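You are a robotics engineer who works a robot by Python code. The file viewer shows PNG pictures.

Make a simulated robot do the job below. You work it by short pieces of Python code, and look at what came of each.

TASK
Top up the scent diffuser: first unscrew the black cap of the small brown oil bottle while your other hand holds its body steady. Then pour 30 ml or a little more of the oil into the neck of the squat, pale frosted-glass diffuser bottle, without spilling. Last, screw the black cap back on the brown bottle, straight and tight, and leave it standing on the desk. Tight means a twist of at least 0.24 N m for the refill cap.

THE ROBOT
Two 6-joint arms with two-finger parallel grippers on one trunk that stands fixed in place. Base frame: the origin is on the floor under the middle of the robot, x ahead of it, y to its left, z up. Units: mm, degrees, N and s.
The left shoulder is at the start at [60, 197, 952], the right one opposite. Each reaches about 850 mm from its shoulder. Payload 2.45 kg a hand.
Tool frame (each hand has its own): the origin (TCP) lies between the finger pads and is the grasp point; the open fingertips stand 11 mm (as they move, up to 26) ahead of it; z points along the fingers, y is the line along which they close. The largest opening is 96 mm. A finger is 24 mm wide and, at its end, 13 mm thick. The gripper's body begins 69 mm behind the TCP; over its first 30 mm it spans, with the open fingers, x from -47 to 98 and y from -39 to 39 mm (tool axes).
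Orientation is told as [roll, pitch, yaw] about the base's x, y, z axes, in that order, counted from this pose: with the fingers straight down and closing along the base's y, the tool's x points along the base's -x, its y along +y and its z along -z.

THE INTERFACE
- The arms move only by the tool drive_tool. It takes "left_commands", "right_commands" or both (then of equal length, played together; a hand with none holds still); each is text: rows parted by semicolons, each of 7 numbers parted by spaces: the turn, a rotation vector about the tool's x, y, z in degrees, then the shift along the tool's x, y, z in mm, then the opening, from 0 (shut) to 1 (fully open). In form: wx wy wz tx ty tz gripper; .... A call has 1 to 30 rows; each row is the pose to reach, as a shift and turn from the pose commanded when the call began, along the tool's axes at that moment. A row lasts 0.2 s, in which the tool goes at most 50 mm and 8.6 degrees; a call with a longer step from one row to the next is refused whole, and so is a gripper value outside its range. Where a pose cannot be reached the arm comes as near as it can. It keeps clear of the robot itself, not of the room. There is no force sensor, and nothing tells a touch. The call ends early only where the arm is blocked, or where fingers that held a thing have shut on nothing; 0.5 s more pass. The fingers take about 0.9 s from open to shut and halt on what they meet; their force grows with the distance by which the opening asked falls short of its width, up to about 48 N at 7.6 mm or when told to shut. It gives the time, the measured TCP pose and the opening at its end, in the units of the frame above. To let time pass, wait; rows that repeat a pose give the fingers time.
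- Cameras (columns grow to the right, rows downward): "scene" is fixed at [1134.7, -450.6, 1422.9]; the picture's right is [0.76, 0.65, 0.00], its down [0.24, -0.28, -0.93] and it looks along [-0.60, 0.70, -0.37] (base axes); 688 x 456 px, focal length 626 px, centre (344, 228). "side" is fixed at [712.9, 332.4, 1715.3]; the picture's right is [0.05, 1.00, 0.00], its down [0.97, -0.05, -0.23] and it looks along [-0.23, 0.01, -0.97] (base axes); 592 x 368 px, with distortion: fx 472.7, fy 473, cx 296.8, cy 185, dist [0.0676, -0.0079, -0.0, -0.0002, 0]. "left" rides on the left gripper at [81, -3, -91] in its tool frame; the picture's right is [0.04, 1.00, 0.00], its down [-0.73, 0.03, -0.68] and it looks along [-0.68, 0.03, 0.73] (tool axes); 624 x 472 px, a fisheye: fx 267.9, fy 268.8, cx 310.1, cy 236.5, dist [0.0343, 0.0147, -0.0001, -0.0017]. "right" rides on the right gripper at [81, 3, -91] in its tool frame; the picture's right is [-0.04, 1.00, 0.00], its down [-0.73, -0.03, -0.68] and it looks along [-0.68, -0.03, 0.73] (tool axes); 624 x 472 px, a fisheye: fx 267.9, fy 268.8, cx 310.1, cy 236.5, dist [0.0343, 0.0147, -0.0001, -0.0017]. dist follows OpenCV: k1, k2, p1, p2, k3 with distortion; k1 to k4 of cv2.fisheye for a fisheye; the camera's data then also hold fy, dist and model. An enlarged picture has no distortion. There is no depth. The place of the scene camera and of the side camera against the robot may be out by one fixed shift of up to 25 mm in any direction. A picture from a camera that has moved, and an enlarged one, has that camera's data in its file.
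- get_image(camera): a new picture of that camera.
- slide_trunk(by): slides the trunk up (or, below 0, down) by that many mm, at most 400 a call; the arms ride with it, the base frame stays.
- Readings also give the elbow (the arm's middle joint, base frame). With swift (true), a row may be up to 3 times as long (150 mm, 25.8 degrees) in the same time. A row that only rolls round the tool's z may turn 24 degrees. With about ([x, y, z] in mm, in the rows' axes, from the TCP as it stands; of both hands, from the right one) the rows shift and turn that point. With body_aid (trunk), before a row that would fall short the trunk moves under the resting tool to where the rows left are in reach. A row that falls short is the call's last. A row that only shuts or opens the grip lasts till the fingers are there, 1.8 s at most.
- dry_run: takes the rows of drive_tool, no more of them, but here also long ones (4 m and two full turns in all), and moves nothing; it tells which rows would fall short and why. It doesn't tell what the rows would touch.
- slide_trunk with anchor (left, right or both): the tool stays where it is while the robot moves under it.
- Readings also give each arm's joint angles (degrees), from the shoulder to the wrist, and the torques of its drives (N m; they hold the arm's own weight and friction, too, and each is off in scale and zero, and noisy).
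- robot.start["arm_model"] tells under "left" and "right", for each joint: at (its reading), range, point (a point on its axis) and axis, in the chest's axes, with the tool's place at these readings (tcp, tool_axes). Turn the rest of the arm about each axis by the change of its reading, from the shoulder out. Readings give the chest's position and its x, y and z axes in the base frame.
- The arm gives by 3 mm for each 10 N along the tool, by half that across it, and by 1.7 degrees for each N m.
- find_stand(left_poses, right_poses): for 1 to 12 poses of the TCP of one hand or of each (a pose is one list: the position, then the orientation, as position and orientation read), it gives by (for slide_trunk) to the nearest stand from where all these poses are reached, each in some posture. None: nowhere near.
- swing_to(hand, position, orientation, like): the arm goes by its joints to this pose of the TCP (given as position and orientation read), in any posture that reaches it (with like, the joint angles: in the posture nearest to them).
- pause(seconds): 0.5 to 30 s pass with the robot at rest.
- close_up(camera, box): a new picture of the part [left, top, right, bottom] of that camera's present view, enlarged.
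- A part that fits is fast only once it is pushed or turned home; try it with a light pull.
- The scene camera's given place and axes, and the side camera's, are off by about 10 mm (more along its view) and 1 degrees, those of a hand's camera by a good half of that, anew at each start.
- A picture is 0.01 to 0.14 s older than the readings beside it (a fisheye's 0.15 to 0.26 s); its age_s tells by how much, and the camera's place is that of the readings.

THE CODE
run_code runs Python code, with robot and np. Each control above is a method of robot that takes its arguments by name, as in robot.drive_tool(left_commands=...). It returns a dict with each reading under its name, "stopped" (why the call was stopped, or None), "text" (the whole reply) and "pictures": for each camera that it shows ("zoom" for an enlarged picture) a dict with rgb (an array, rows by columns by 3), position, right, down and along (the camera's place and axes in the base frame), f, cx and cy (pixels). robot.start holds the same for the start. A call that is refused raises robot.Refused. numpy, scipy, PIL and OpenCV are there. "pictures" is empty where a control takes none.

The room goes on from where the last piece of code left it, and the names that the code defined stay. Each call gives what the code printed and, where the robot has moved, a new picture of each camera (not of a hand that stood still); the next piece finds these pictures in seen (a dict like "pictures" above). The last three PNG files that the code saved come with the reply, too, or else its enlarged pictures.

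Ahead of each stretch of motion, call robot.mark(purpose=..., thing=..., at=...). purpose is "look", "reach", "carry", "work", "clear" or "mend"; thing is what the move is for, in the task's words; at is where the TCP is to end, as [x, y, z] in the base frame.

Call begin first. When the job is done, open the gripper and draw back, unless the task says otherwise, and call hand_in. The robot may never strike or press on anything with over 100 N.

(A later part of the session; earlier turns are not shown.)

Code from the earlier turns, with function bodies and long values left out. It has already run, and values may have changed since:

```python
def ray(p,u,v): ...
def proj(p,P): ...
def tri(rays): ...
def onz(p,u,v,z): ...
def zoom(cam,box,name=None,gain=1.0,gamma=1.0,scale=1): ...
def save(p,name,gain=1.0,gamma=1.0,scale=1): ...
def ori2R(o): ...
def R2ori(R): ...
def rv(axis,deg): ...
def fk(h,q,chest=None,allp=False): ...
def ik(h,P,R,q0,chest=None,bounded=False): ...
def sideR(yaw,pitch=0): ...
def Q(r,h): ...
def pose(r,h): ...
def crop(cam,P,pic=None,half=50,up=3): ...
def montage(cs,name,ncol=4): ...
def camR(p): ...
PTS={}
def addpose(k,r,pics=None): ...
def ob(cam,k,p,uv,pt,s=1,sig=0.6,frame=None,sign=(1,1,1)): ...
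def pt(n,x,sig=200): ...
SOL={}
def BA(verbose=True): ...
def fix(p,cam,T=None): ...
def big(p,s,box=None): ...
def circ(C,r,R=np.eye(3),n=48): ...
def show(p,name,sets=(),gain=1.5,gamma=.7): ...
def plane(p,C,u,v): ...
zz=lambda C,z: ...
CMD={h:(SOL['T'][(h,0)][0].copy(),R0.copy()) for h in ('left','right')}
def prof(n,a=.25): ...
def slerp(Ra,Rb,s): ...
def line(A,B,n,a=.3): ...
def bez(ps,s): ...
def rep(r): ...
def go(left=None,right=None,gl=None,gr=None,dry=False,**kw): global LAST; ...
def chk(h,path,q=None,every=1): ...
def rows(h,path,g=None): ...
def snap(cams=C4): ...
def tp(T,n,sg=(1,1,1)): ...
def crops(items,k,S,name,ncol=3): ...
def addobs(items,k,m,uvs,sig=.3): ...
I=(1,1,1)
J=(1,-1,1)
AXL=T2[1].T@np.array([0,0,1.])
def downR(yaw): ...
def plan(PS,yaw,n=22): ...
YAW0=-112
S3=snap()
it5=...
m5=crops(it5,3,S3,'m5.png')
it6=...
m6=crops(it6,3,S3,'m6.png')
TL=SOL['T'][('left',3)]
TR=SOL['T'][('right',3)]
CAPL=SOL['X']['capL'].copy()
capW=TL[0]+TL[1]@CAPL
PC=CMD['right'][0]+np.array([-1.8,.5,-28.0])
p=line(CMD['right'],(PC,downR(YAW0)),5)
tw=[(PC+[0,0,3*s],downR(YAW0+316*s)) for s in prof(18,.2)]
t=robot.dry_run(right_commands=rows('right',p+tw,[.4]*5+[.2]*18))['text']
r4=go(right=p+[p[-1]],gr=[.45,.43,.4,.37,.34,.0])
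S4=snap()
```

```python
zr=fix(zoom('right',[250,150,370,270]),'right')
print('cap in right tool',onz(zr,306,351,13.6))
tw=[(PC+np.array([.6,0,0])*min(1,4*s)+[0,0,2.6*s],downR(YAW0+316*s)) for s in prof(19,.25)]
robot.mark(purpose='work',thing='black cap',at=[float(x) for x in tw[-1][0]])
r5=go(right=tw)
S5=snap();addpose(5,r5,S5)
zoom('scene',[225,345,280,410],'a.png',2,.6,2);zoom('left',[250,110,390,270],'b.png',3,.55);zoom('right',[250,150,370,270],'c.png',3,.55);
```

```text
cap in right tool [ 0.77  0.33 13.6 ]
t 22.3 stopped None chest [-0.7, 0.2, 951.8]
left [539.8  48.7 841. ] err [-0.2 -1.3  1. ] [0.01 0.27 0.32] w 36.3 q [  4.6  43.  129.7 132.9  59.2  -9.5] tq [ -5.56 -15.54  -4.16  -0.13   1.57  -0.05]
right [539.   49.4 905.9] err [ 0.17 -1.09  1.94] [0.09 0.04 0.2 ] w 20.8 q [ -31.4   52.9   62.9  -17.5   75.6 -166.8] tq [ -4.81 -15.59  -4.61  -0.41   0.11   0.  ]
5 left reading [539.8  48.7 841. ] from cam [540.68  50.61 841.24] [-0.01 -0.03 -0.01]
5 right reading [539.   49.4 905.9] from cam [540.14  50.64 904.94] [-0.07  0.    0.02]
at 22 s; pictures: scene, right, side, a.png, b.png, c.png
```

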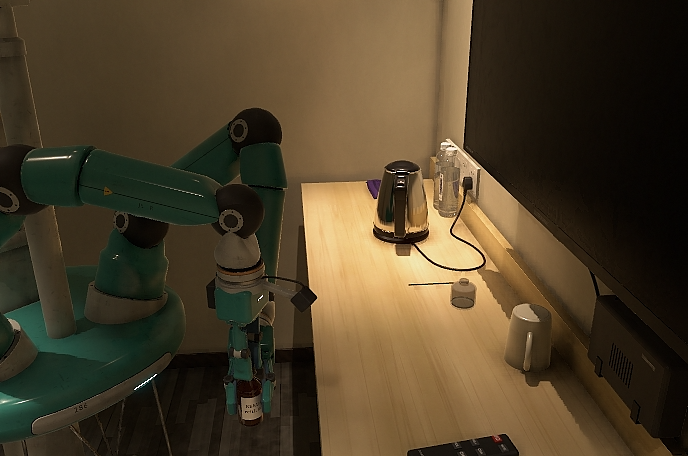

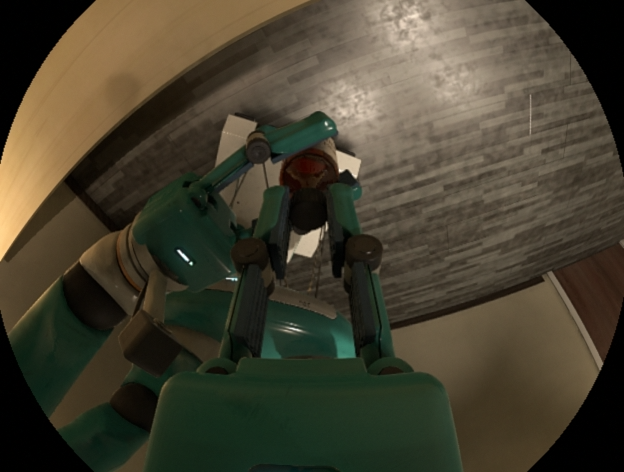

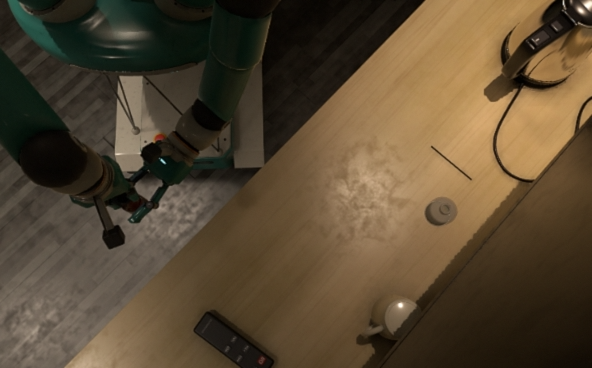

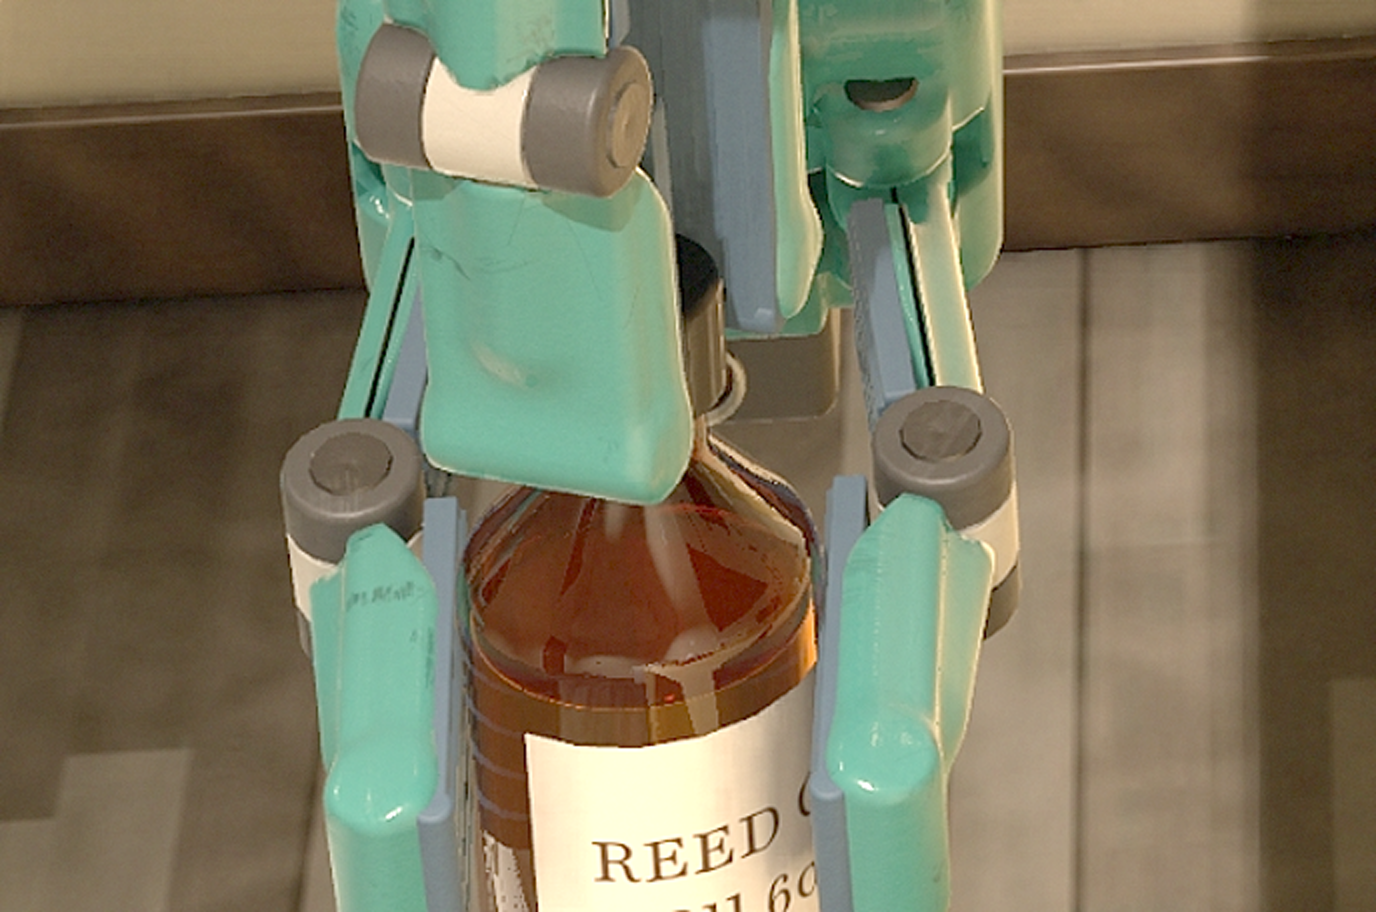

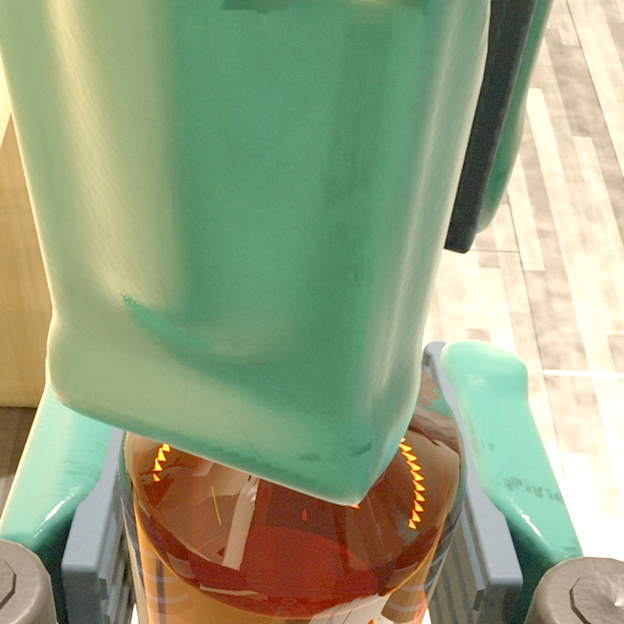

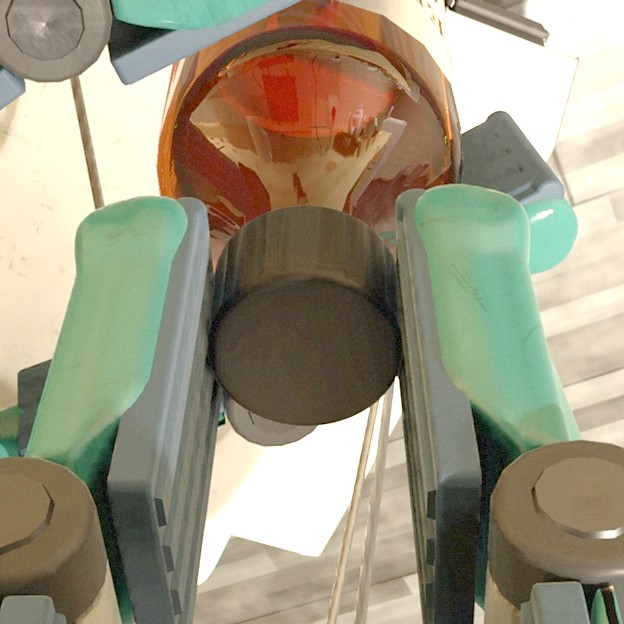

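```python
PU=CMD['right'][0].copy();YAW1=YAW0+316
robot.mark(purpose='work',thing='black cap',at=[float(x) for x in PU+[0,0,4]])
r6=go(right=line(CMD['right'],(PU+[0,0,4],downR(YAW1)),2))
zoom('scene',[225,345,280,410],'a.png',2,.6,2);zoom('left',[250,110,390,270],'b.png',3,.55);zoom('right',[250,150,370,270],'c.png',3,.55);
```

```text
t 22.9 stopped None chest [-0.7, 0.2, 951.8]
left [538.3  49.5 843.3] err [-1.7 -0.5  3.3] [0.03 0.12 0.21] w 36.3 q [  4.5  42.7 129.7 132.9  59.1  -9.5] tq [ -4.17 -13.17  -3.32   0.12   0.6   -0.02]
right [540.5  49.4 908. ] err [ 1.67 -1.09  0.04] [0.05 0.13 0.2 ] w 20.8 q [ -31.4   52.9   62.5  -17.5   76.  -166.8] tq [ -5.87 -18.6   -5.85  -0.56   0.45   0.08]
at 23 s; pictures: scene, side, a.png, b.png, c.png
```

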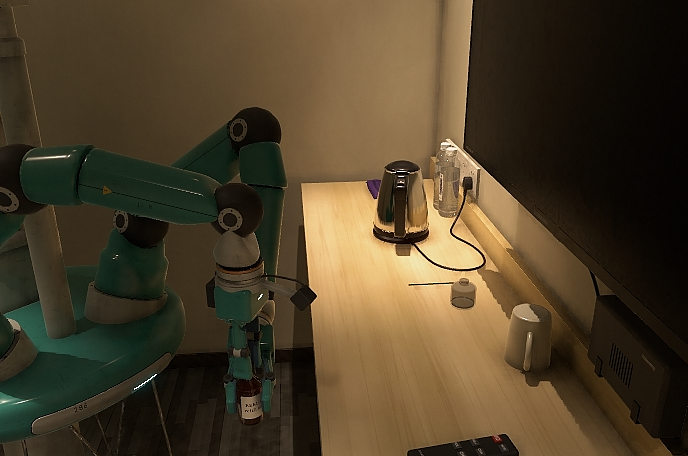

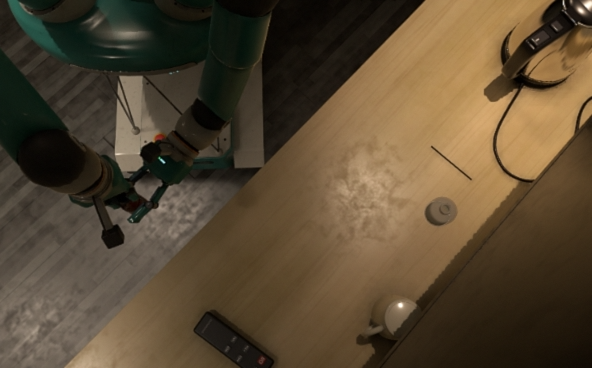

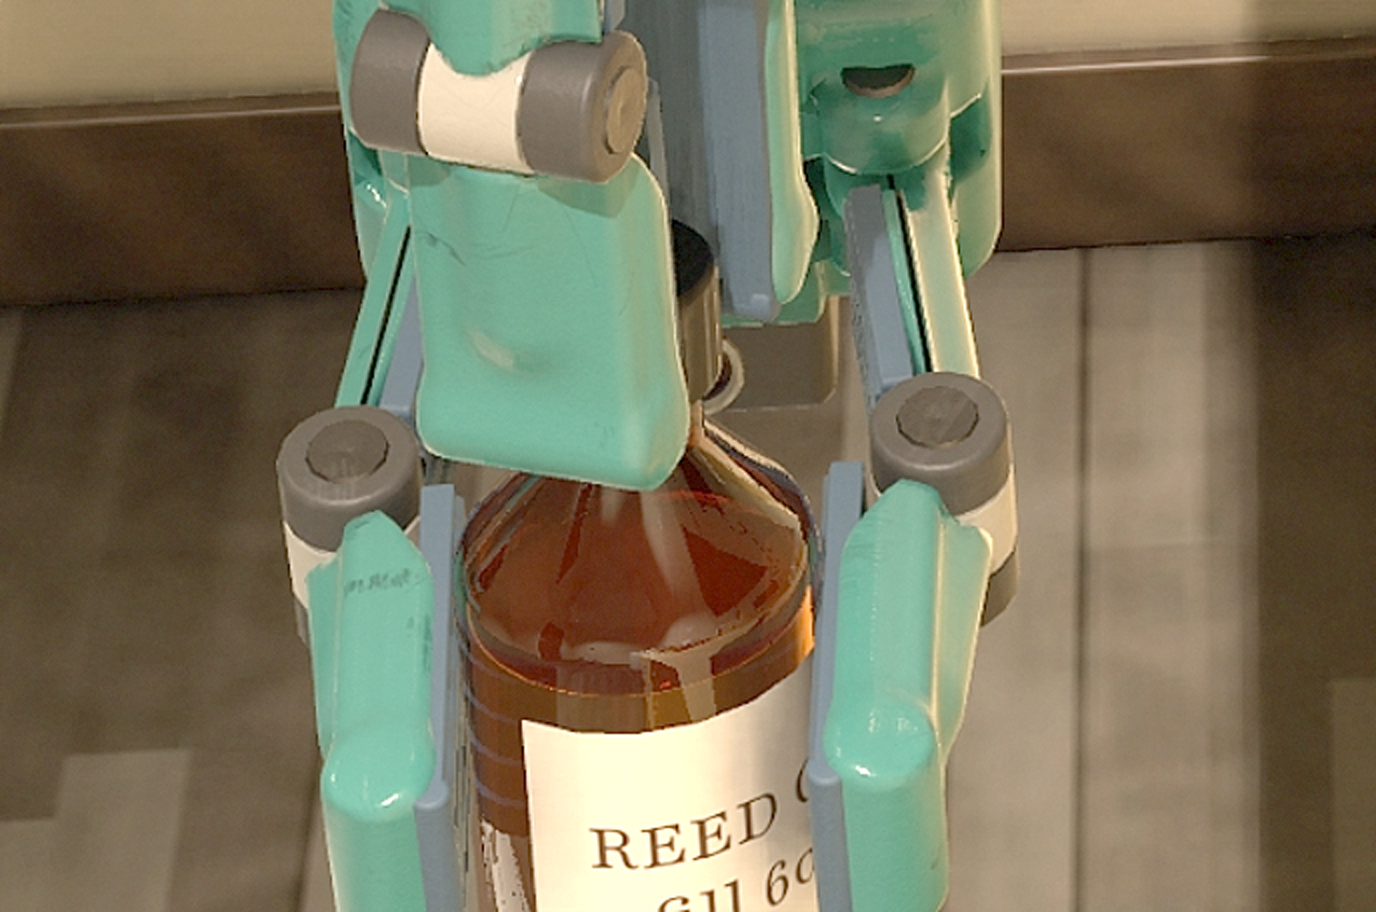

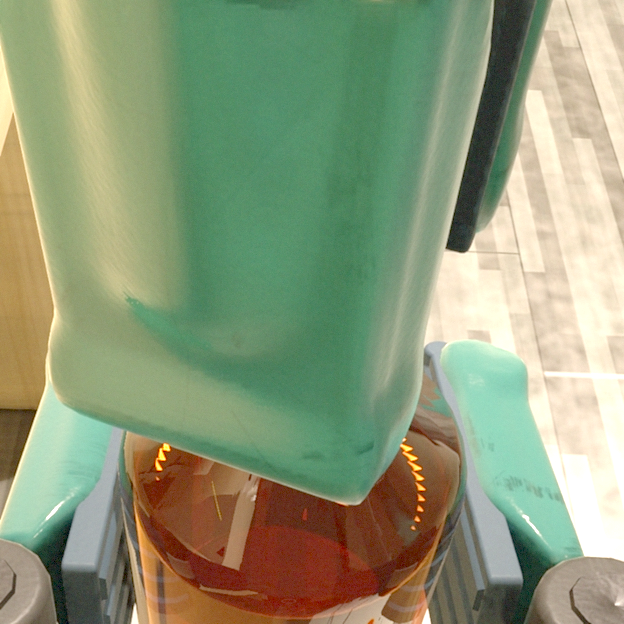

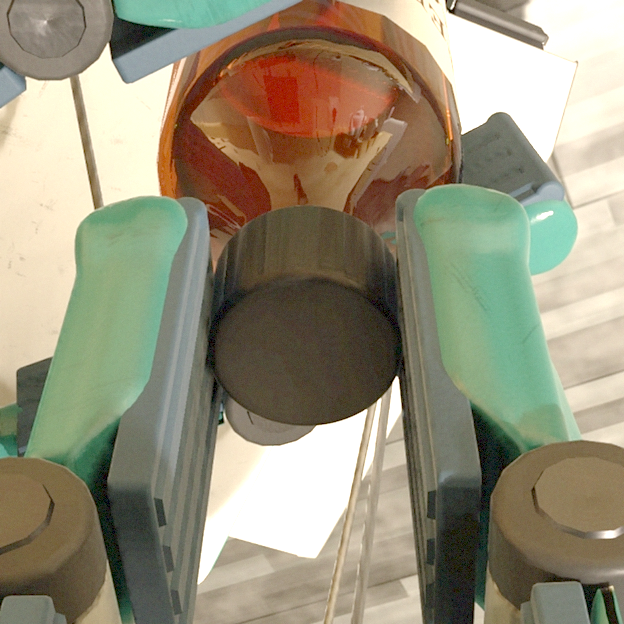

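```python
robot.mark(purpose='work',thing='black cap',at=[float(x) for x in PU])
back=[(PU,downR(YAW1))]*2+[(PU,downR(YAW1-316*s)) for s in prof(17,.18)]
r=go(right=back+[back[-1]],gr=[0]+[.36]*18+[0])
zoom('right',[250,150,370,270],'c.png',3,.55)
assert r['stopped'] is None and 19.5<r['right_gripper_width']<22
tw=[(PU+[0,0,2.7*s+3.5*max(0,(s-.85)/.15)],downR(YAW0+316*s)) for s in prof(19,.25)]
robot.mark(purpose='work',thing='black cap',at=[float(x) for x in tw[-1][0]])
r7=go(right=tw)
zoom('scene',[225,345,280,410],'a.png',2,.6,2);zoom('right',[250,150,370,270],'b.png',3,.55);
```

```text
t 28.8 stopped None chest [-0.6, 0.2, 951.7]
left [538.2  49.7 841.8] err [-1.8 -0.3  1.8] [-0.12  0.12  0.12] w 36.3 q [  4.7  43.  129.7 132.8  59.3  -9.6] tq [ -5.56 -14.32  -3.95  -0.31   1.39  -0.02]
right [538.4  49.7 907.3] err [-0.43 -0.79  3.34] [-0.11  0.26  0.2 ] w 20.3 q [-31.5  53.1  62.5 -17.5  76.1 149.3] tq [ -6.48 -15.59  -5.21  -0.02   0.02   0.07]
t 33.0 stopped None chest [-0.6, 0.3, 951.7]
left [538.6  49.9 841.7] err [-1.4 -0.1  1.7] [-0.11  0.25  0.03] w 36.3 q [  4.7  43.  129.7 132.8  59.2  -9.4] tq [ -5.93 -14.29  -3.77  -0.63   1.37  -0.01]
right [538.8  50.8 912. ] err [-0.03  0.31  1.84] [0.09 0.04 0.  ] w 20.3 q [ -31.6   53.    61.4  -17.3   77.  -166.8] tq [ -6.16 -15.42  -5.79  -0.15  -0.24   0.14]
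at 33 s; pictures: scene, right, side, c.png, a.png, b.png
```

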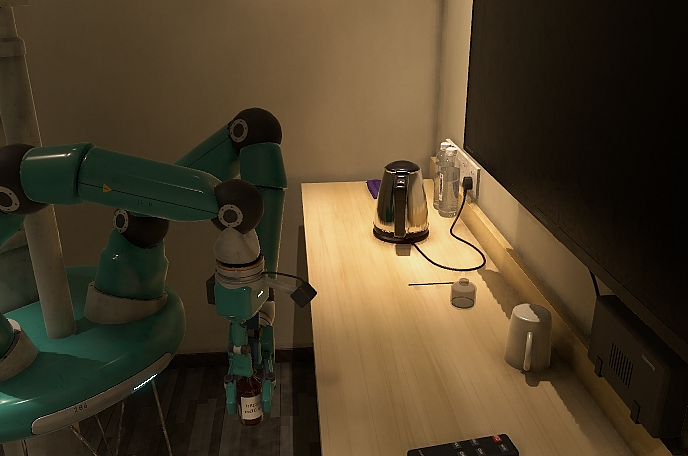

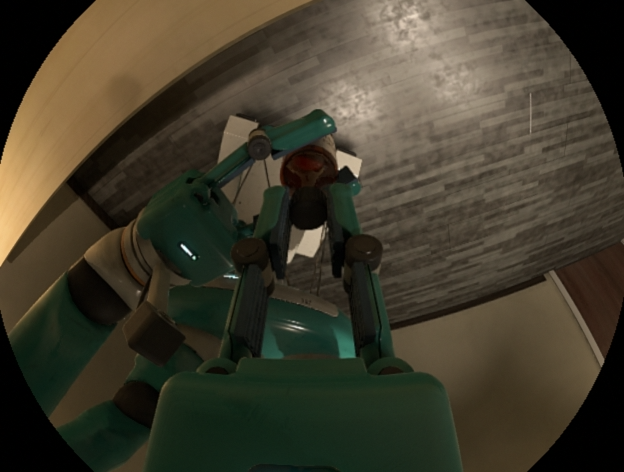

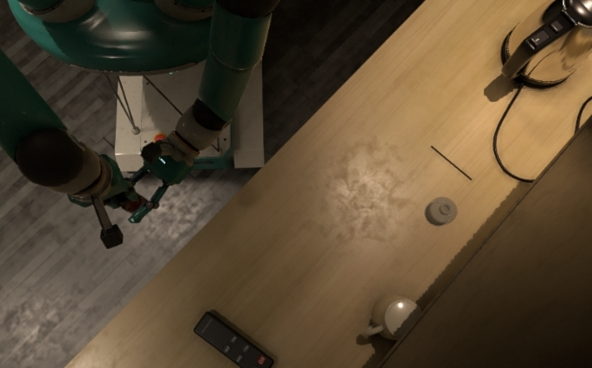

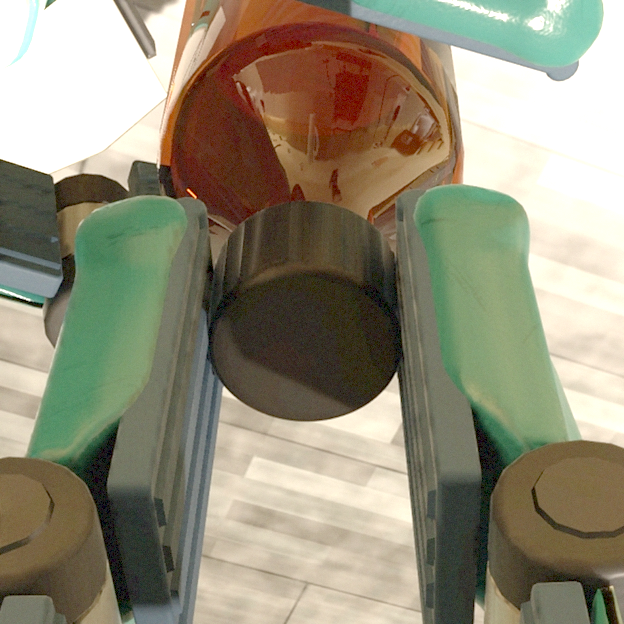

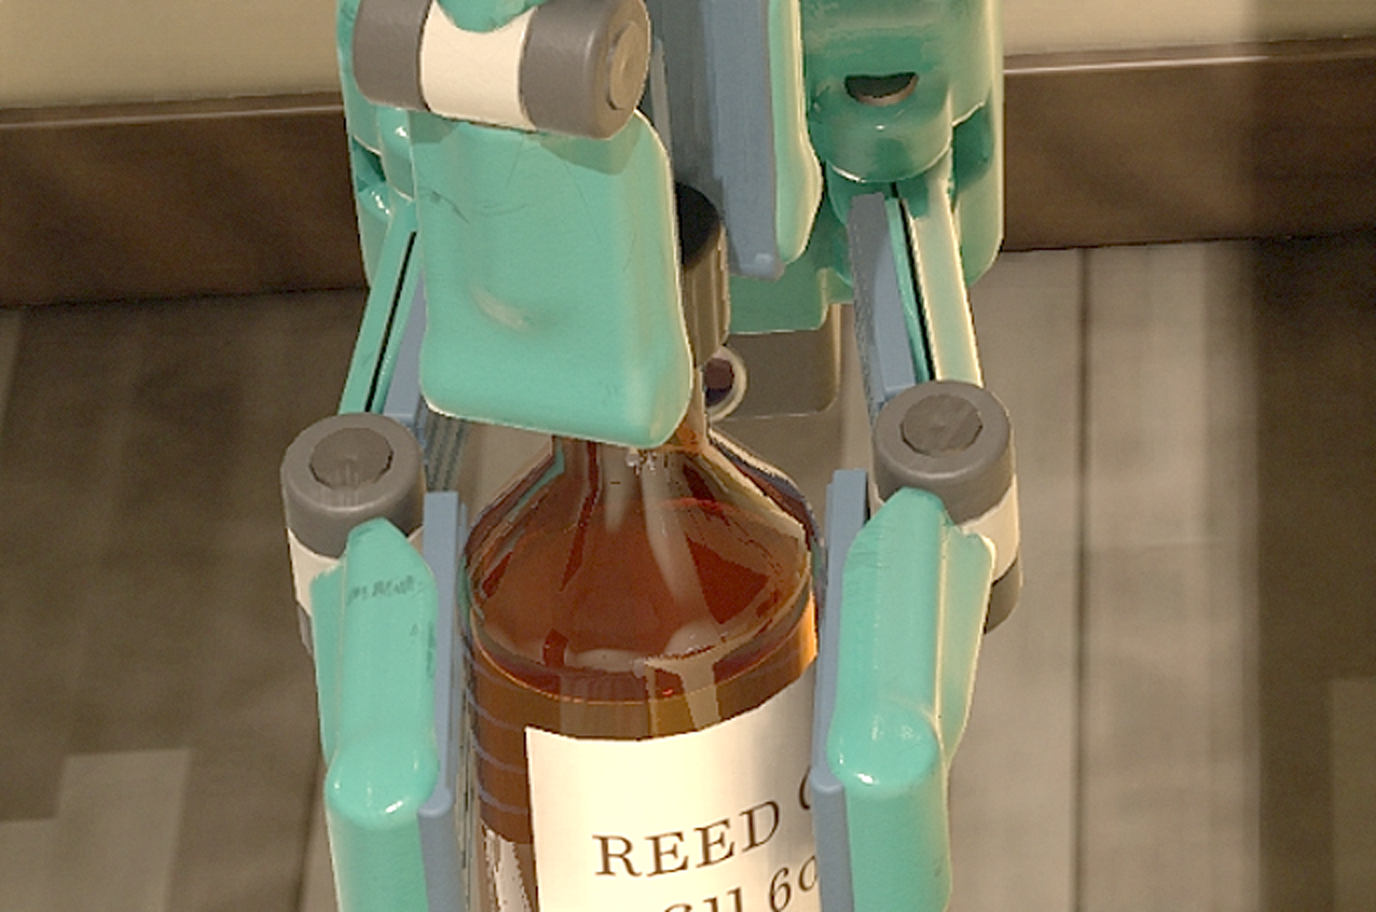

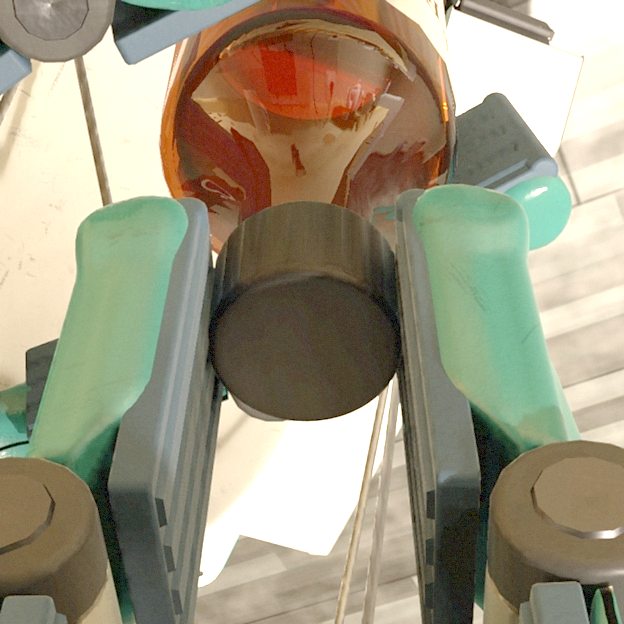

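```python
REF=dict(scene=zoom('scene',[225,345,280,410]),left=zoom('left',[250,110,390,270]),right=zoom('right',[250,150,370,270]),side=zoom('side',[80,170,180,232]))
PF=CMD['right'][0].copy()
PUP=PF+[0,0,42]
robot.mark(purpose='carry',thing='black cap',at=[float(x) for x in PUP])
r8=go(right=line(CMD['right'],(PUP,downR(YAW1)),6,.45))
S8=snap();addpose(8,r8,S8)
REF2=dict(scene=zoom('scene',[215,335,290,430],'a.png',2,.6,2),left=zoom('left',[250,110,390,270],'b.png',3,.55),right=zoom('right',[250,110,370,240],'c.png',3,.55),side=zoom('side',[80,170,180,232]),left2=zoom('left',[200,0,440,200]))
```

```text
t 34.7 stopped None chest [-0.6, 0.2, 951.7]
left [538.3  49.7 841.8] err [-1.7 -0.3  1.8] [0.02 0.26 0.22] w 36.3 q [  4.7  43.  129.7 132.8  59.3  -9.5] tq [ -5.56 -14.36  -3.76  -0.41   1.39  -0.02]
right [539.1  50.2 953.8] err [ 0.27 -0.29  1.64] [0.09 0.04 0.  ] w 20.3 q [ -32.9   52.3   54.6  -16.7   84.5 -167.8] tq [ -6.15 -15.72  -5.32  -0.07   0.01   0.01]
8 left reading [538.3  49.7 841.8] from cam [540.17  50.76 841.17] [-0.08 -0.11  0.03]
8 right reading [539.1  50.2 953.8] from cam [539.97  50.55 952.94] [-0.05  0.01 -0.07]
at 35 s; pictures: scene, right, side, a.png, b.png, c.png
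```

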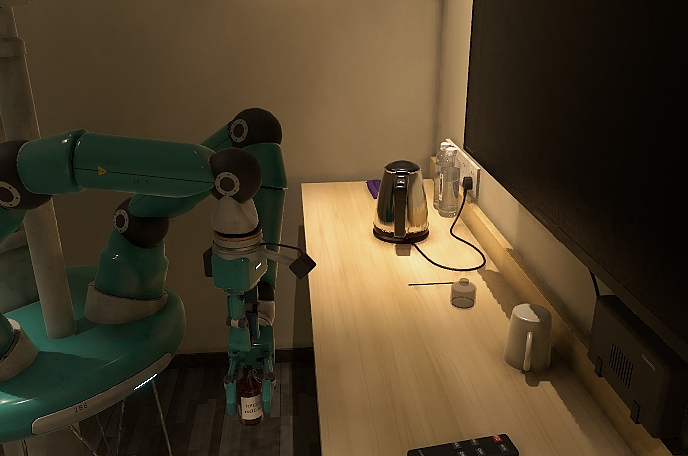

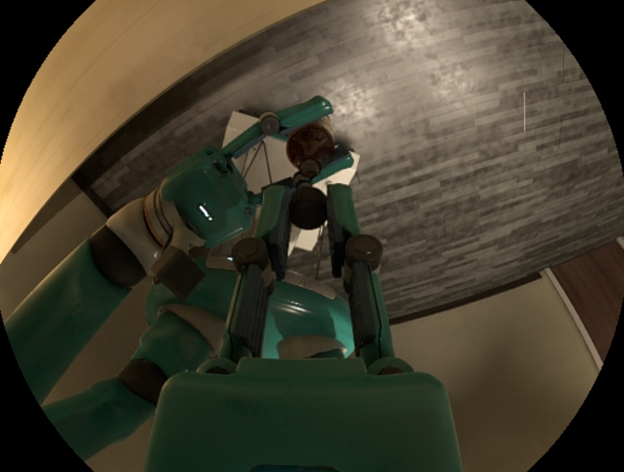

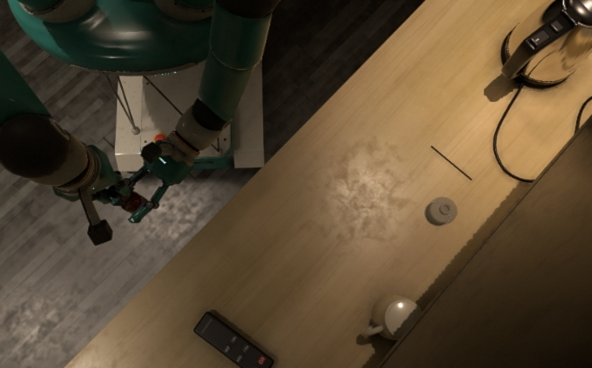

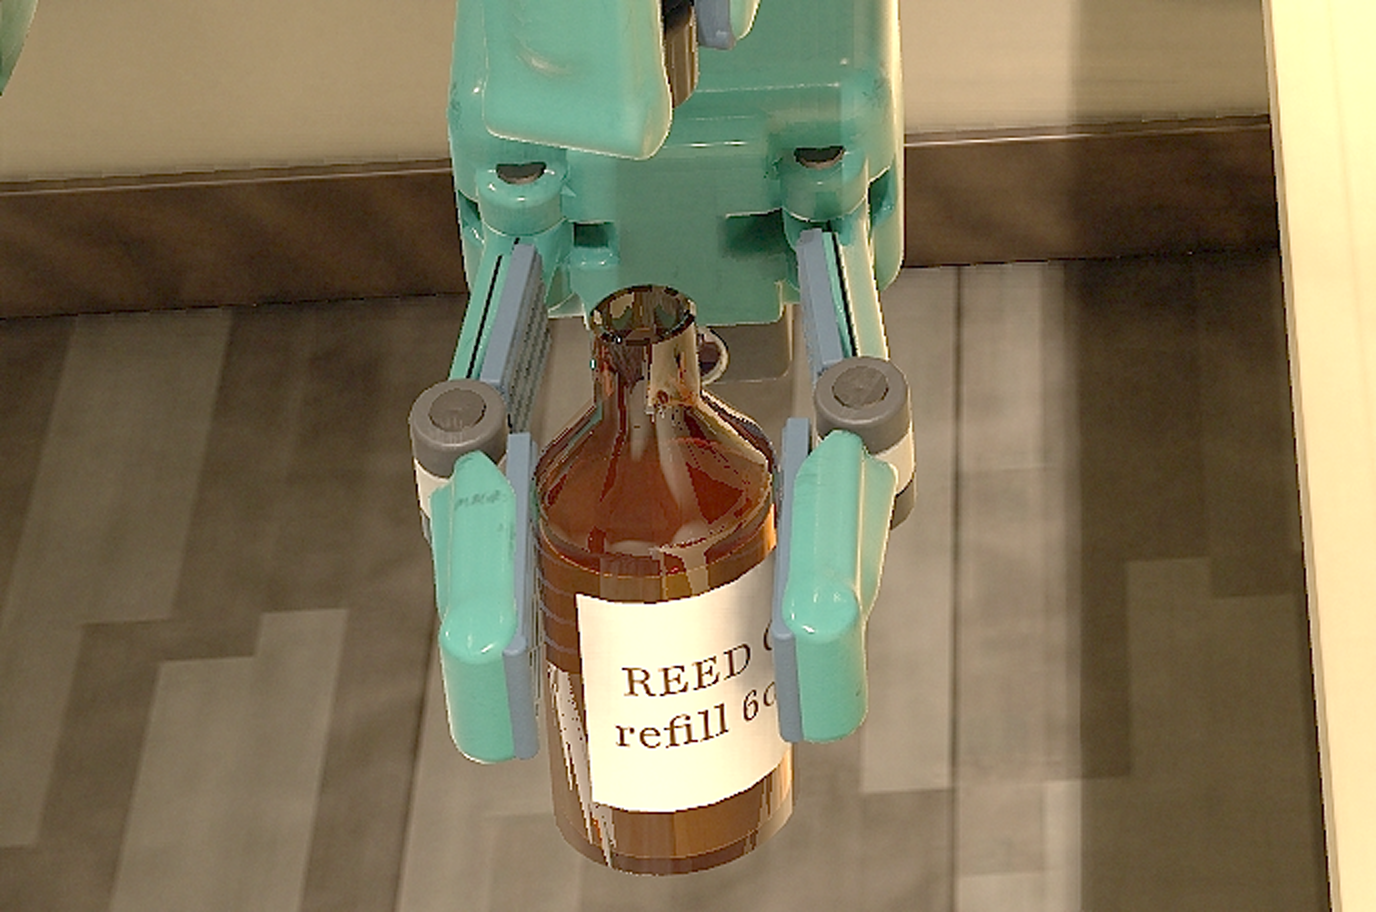

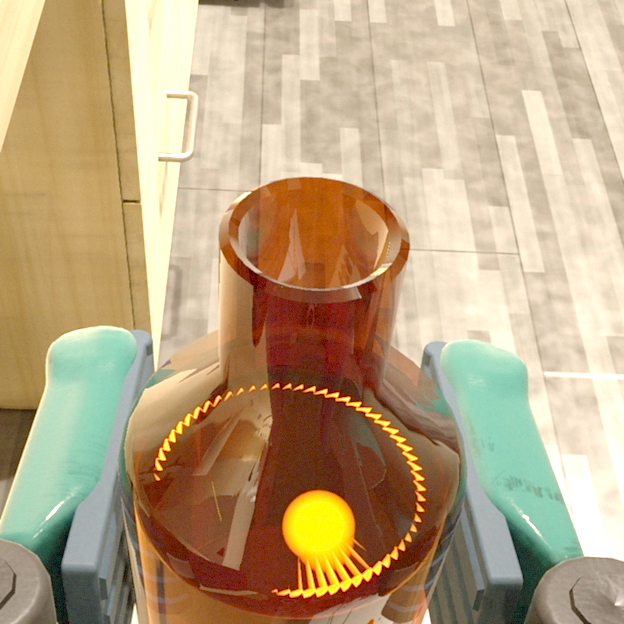

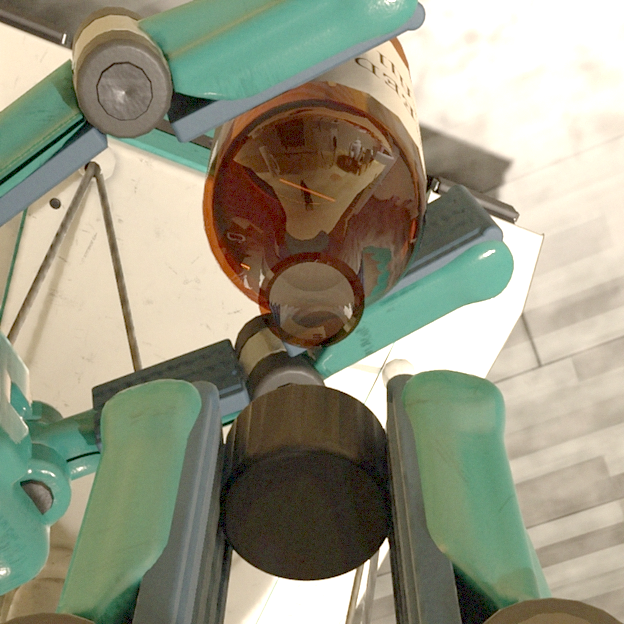

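```python
pt('mouth',CAPL-1.5*AXL,5)
ob('scene',8,REF2['scene'],(643,314),'mouth',2,.3,'left');ob('scene',8,REF2['scene'],(458,409),'knL',2,.3,'left');ob('scene',8,REF2['scene'],(861,386),'knL',2,.3,'left',J)
ob('left',8,REF2['left'],(314.5,236.5),'mouth',1,.3,'left');ob('right',8,REF2['right'],(312,299),'mouth',1,.3,'left');ob('right',8,REF2['right'],(123,93),'knL',1,.3,'left',J)
BA(False)
M=SOL['X']['mouth'].copy();CAPL=SOL['X']['capL'].copy();D0=SOL['X']['neck'].copy();print(M,CAPL,(CAPL-M)@AXL,D0)
T8=SOL['T'][('left',8)];print(T8[0],CMD['left'][0])
RB=np.stack([np.cross([0,1,0],AXL),[0,1,0],AXL],1)
def bring(T,d,r,n=48): return circ(T[0]+T[1]@(M-d*AXL),r,T[1]@RB,n)
p=big(fix(zoom('scene',[228,365,275,428]),'scene'),3,(220,20,480,456))
show(p,'a.png',[np.r_[bring(T8,0,8.2),bring(T8,0,6.8)],bring(T8,15,8.2),bring(T8,30,18.8),np.r_[bring(T8,36,17.5),bring(T8,87,17.5)],bring(T8,90,18.8)],2,.6)
zl=big(fix(zoom('left',[240,130,390,330]),'left',T8),2)
show(zl,'b.png',[np.r_[bring(T8,0,8.2),bring(T8,0,6.8)],bring(T8,15,8.2),bring(T8,30,18.8),np.r_[bring(T8,36,17.5),bring(T8,87,17.5)],bring(T8,90,18.8)],2,.6)
```

```text
[43.7  -0.05 -9.26] [ 46.28  -0.15 -10.05] 2.696884587370152 [565.08 631.58 810.49]
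[539.25  50.17 841.55] [540.  50. 840.]
at 35 s; pictures: a.png, b.png
```

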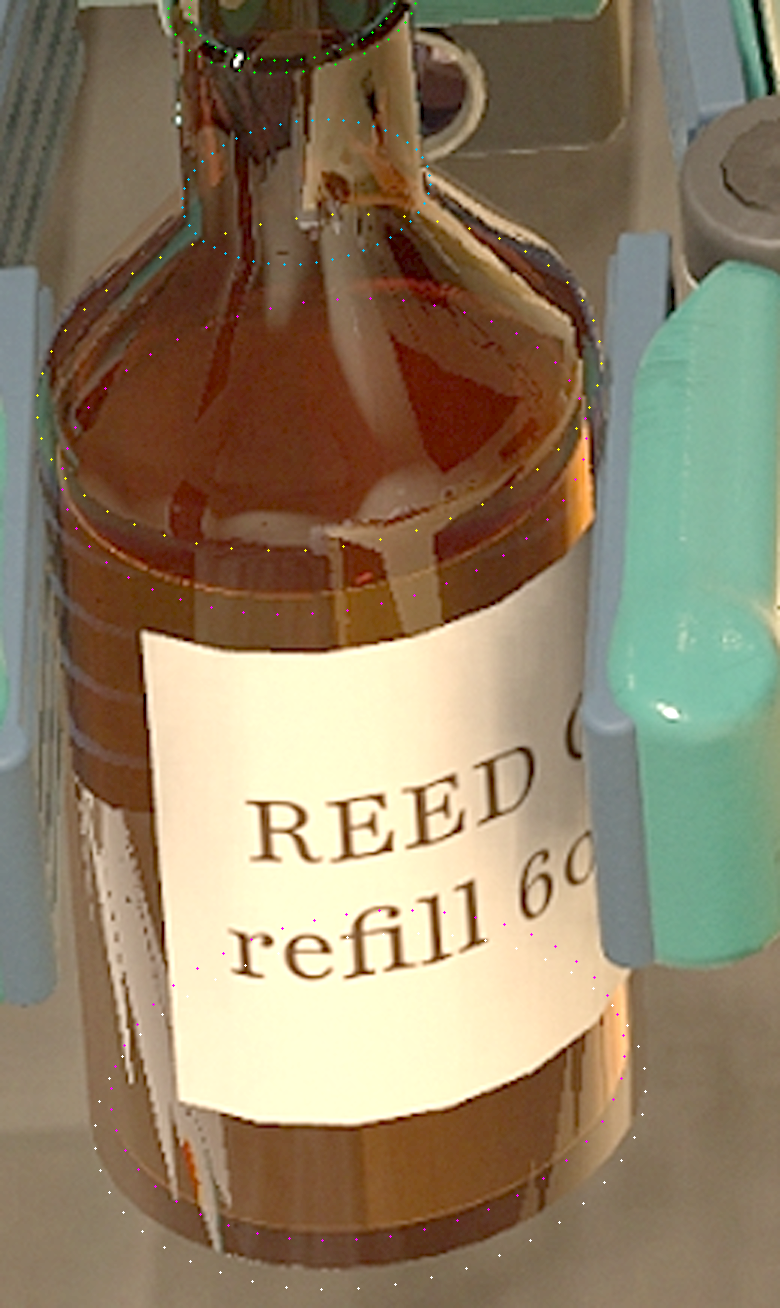

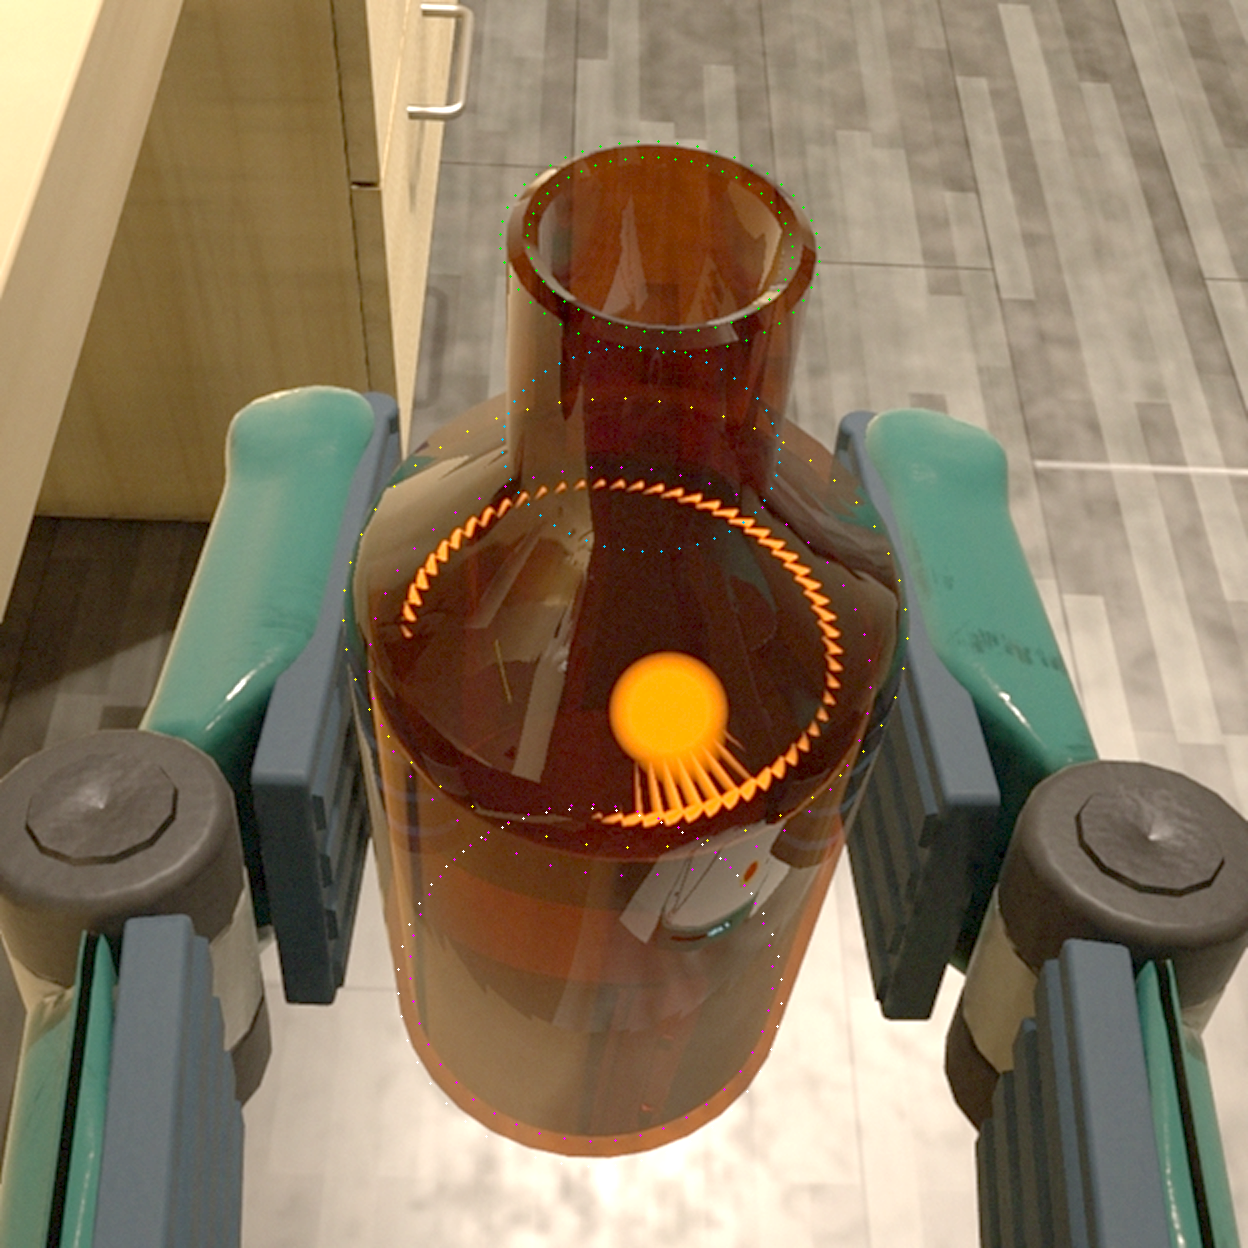

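```python
pd=big(fix(zoom('scene',[440,268,490,318]),'scene'),3,(180,60,480,400));PD0=pd
dz=lambda d:D0-[0,0,d]
show(pd,'pd.png',[np.r_[circ(dz(.5),10.3),circ(dz(.5),7.4)],circ(dz(9.5),11),np.r_[circ(dz(12),24),circ(dz(16),26.9)],np.r_[circ(dz(52),24),circ(dz(55.3),24)],circ(dz(58.3),26.9)],1.6,1)
g=np.mgrid[-18:18:.4,-18:18:.4,0.2:86:.4].reshape(3,-1).T
g=g[np.hypot(g[:,0],g[:,1])<np.interp(g[:,2],[0,15.5,28.5,31.5,86],[6.6,6.6,16.3,17.3,17.3])]
V0=(g[:,2]>34.5).sum()*.064/1000;print('cap',len(g)*.064/1000,'V0',V0)
dd=np.linspace(0,88,177);ro=np.interp(dd,[0,15,28,31,89],[8,8,17.8,18.8,18.8])
dp=np.array([(7.4,0),(10.4,0),(10.4,-8.5),(12,-9.5),(24,-11.5),(26,-13),(27,-16),(27,-59)])
dpf=np.concatenate([np.linspace(a,b,30) for a,b in zip(dp,dp[1:])])*[-1,1]
def clear(tilt,s,h):
    t=np.radians(tilt);a=np.array([np.sin(t),np.cos(t)]);n=np.array([np.cos(t),-np.sin(t)])
    P=np.array([s,h])-np.outer(dd,a)+np.outer(ro-8,n)
    inside=((-P[:,0]<27)&(-P[:,0]>7.4)&(P[:,1]<np.interp(-P[:,0],[7.4,10.4,10.41,24,27],[0,0,-8.5,-11.5,-16]))).any()
    return -1 if inside else np.linalg.norm(P[:,None]-dpf[None],axis=2).min()
for tilt in list(range(45,86,5))+[87,89,90,91,92,93,94,96,100]:
    t=np.radians(tilt);hh=-g[:,2]*np.cos(t)-(g[:,0]-6.6)*np.sin(t)
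    hm=[h for h in np.arange(0,40,.5) if clear(tilt,-2.5,h)>=3][0]
    print(tilt,'poured',round(V0-(hh<0).sum()*.064/1000,1),'with 1.5mm head',round(V0-(hh<1.5).sum()*.064/1000,1),'min lip h',hm)
```

```text
cap 61.719744 V0 48.520512000000004
45 poured -12.3 with 1.5mm head -12.6 min lip h 30.5
50 poured -12.1 with 1.5mm head -12.4 min lip h 25.0
55 poured -11.5 with 1.5mm head -12.2 min lip h 20.5
60 poured -10.0 with 1.5mm head -11.1 min lip h 17.0
65 poured -7.7 with 1.5mm head -9.2 min lip h 14.0
70 poured -3.9 with 1.5mm head -6.0 min lip h 10.5
75 poured 2.7 with 1.5mm head -0.3 min lip h 7.0
80 poured 12.5 with 1.5mm head 9.0 min lip h 4.5
85 poured 23.1 with 1.5mm head 19.6 min lip h 4.0
87 poured 27.3 with 1.5mm head 23.8 min lip h 3.5
89 poured 31.4 with 1.5mm head 28.0 min lip h 3.5
90 poured 33.4 with 1.5mm head 29.8 min lip h 3.0
91 poured 35.3 with 1.5mm head 32.1 min lip h 3.0
92 poured 37.1 with 1.5mm head 34.0 min lip h 3.0
93 poured 38.9 with 1.5mm head 35.9 min lip h 3.0
94 poured 40.5 with 1.5mm head 37.7 min lip h 3.0
96 poured 43.5 with 1.5mm head 41.0 min lip h 2.5
100 poured 47.0 with 1.5mm head 45.7 min lip h 2.5
at 35 s; pictures: pd.png
```

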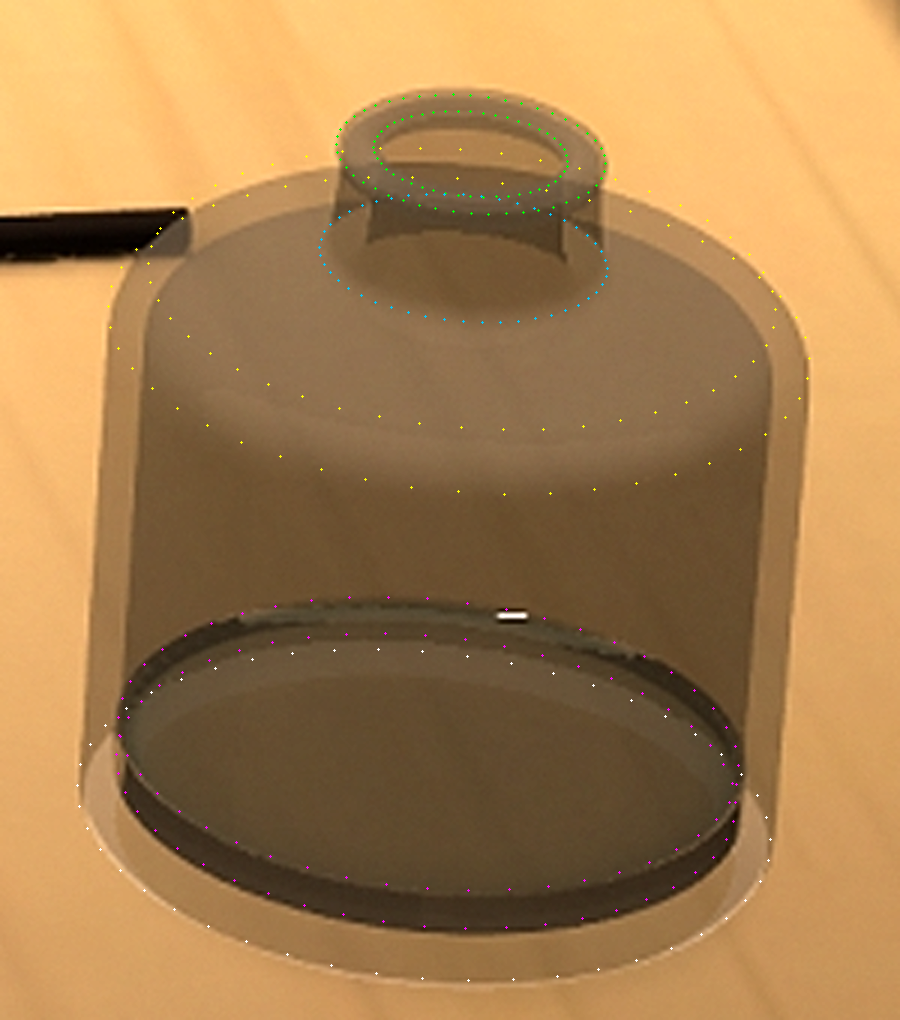

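```python
def boxpts(x,y,z,st=2.5):
    ax=[np.linspace(a,b,max(2,int(abs(b-a)/st)+1)) for a,b in (x,y,z)]
    return np.stack(np.meshgrid(*ax),-1).reshape(-1,3)
fin=np.r_[boxpts((-12.3,12.3),(18,32),(-18,25.5)),np.concatenate([circ([x,30.9,-21.5],8,np.eye(3)[:,[1,2,0]],24) for x in (-13,0,13)]),boxpts((-11,11),(14,35),(-72,-25),4)]
GP=np.r_[fin,fin*[1,-1,1],boxpts((-47,30),(-39,39),(-125,-68),8),boxpts((68,106),(-22,14),(-112,-70),8)]
BP=np.concatenate([circ(M-d*AXL,r,RB,36) for d,r in zip(dd[::2],ro[::2])])
ALLP=np.r_[GP,BP]
dprof=np.concatenate([np.linspace(a,b,25) for a,b in zip(dp,dp[1:])])
from scipy.spatial import cKDTree
KD=cKDTree(dprof)
def clr(T,pts=None):
    W=T[0]+(ALLP if pts is None else pts)@T[1].T-D0;rz=np.c_[np.hypot(W[:,0],W[:,1]),W[:,2]]
    d=KD.query(rz)[0];ins=(rz[:,0]<27)&(rz[:,1]<np.interp(rz[:,0],[0,10.4,10.41,24,27],[0,0,-8.5,-11.5,-16]))
    return round(float(np.where(ins,-d,d).min()),1),round(float(W[:,2].min()+58.3),1)
def pourT(th,s,h,yaw,psi,off=np.zeros(3)):
    az=np.radians(yaw-90+psi);u=np.array([np.cos(az),np.sin(az),0])
    R=rv(np.cross([0,0,1],u),th)@sideR(yaw,12);t=np.radians(th)
    n=u*np.cos(t)-np.array([0,0,np.sin(t)])
    return D0+u*s+[0,0,h]-8*n-R@M+off,R
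for psi in (0,20,30,40,50,60):
    print(psi,[(th,clr(pourT(th,-2.5,h,10,psi),GP)[0],clr(pourT(th,-2.5,h,10,psi),BP)[0]) for th,h in ((55,27),(65,16),(70,11.5),(75,8),(80,5.5),(92,4))])
for yaw,psi in ((10,45),(20,45),(10,55)):
    print(yaw,psi)
    chk('left',[pourT(th,-2.5,h,yaw,psi) for th,h in ((0,100),(25,60),(55,27),(75,8),(95,4))],[55,42,88,132,46,16])
```

```text
0 [(55, -4.7, 8.4), (65, -6.2, 5.0), (70, -3.5, 4.2), (75, -1.0, 4.0), (80, 1.9, 4.1), (92, 7.1, 4.2)]
20 [(55, -7.8, 8.3), (65, -4.2, 5.0), (70, -1.3, 4.1), (75, 2.0, 4.0), (80, 4.6, 4.0), (92, 9.7, 4.2)]
30 [(55, -10.7, 8.3), (65, -4.1, 5.0), (70, -1.0, 4.1), (75, 2.7, 4.0), (80, 5.7, 4.0), (92, 10.7, 4.2)]
40 [(55, -12.8, 8.3), (65, -4.6, 4.9), (70, -0.6, 4.1), (75, 3.3, 3.9), (80, 6.6, 4.0), (92, 11.7, 4.2)]
50 [(55, -11.2, 8.3), (65, -3.3, 4.9), (70, 1.0, 4.0), (75, 4.2, 3.9), (80, 7.7, 4.0), (92, 12.5, 4.2)]
60 [(55, -7.7, 8.3), (65, -1.0, 4.9), (70, 2.6, 4.0), (75, 5.7, 3.9), (80, 8.5, 4.0), (92, 13.2, 4.2)]
10 45
0 [556. 638. 866.] [ 54.  38.  89. 118.  47.  26.] 0.0 wrist [343. 600. 912.] elbow [ 196.  458. 1115.]
1 [542. 648. 833.] [ 52.  35.  89. 113.  26.  15.] 0.0 wrist [356. 591. 940.] elbow [ 197.  447. 1131.]
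2 [529. 657. 818.] [44. 34. 88. 63. -3. 47.] 0.0 wrist [400. 560. 970.] elbow [ 213.  427. 1144.]
3 [526. 659. 815.] [ 39.  36.  84.  92. -22.   8.] 0.0 wrist [442. 531. 975.] elbow [ 236.  415. 1138.]
4 [527. 658. 826.] [ 33.  40.  79.  92. -42.  -4.] 0.0 wrist [488. 499. 975.] elbow [ 264.  400. 1126.]
20 45
0 [556. 636. 866.] [ 51.  36.  96. 139.  45.  11.] 0.0 wrist [352. 562. 912.] elbow [ 202.  446. 1128.]
1 [539. 644. 833.] [ 48.  33.  95. 146.  23. -11.] 0.0 wrist [366. 555. 940.] elbow [ 202.  435. 1143.]
2 [525. 650. 818.] [ 41.  33.  90.  69. -14.  51.] 0.0 wrist [415. 532. 970.] elbow [ 221.  418. 1148.]
3 [522. 652. 815.] [ 36.  37.  84.  93. -32.  16.] 0.0 wrist [461. 511. 975.] elbow [ 247.  407. 1136.]
4 [523. 651. 826.] [ 30.  43.  74.  97. -51.  -2.] 0.0 wrist [512. 487. 975.] elbow [ 279.  393. 1115.]
10 55
0 [556. 636. 866.] [ 54.  38.  89. 118.  47.  25.] 0.0 wrist [342. 598. 912.] elbow [ 196.  458. 1116.]
1 [539. 644. 833.] [ 51.  34.  89. 105.  23.  26.] 0.0 wrist [358. 591. 950.] elbow [ 196.  444. 1136.]
2 [525. 650. 818.] [ 43.  34.  83. 146. -12. -29.] 0.0 wrist [415. 564. 990.] elbow [ 217.  424. 1144.]
3 [522. 652. 815.] [ 37.  38.  75. 123. -33. -16.] 0.0 wrist [468. 540. 998.] elbow [ 247.  412. 1131.]
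4 [523. 651. 826.] [ 31.  45.  64. 115. -55. -21.] 0.0 wrist [526. 512. 999.] elbow [ 285.  396. 1103.]
at 35 s; pictures: none, as the robot has not moved
```

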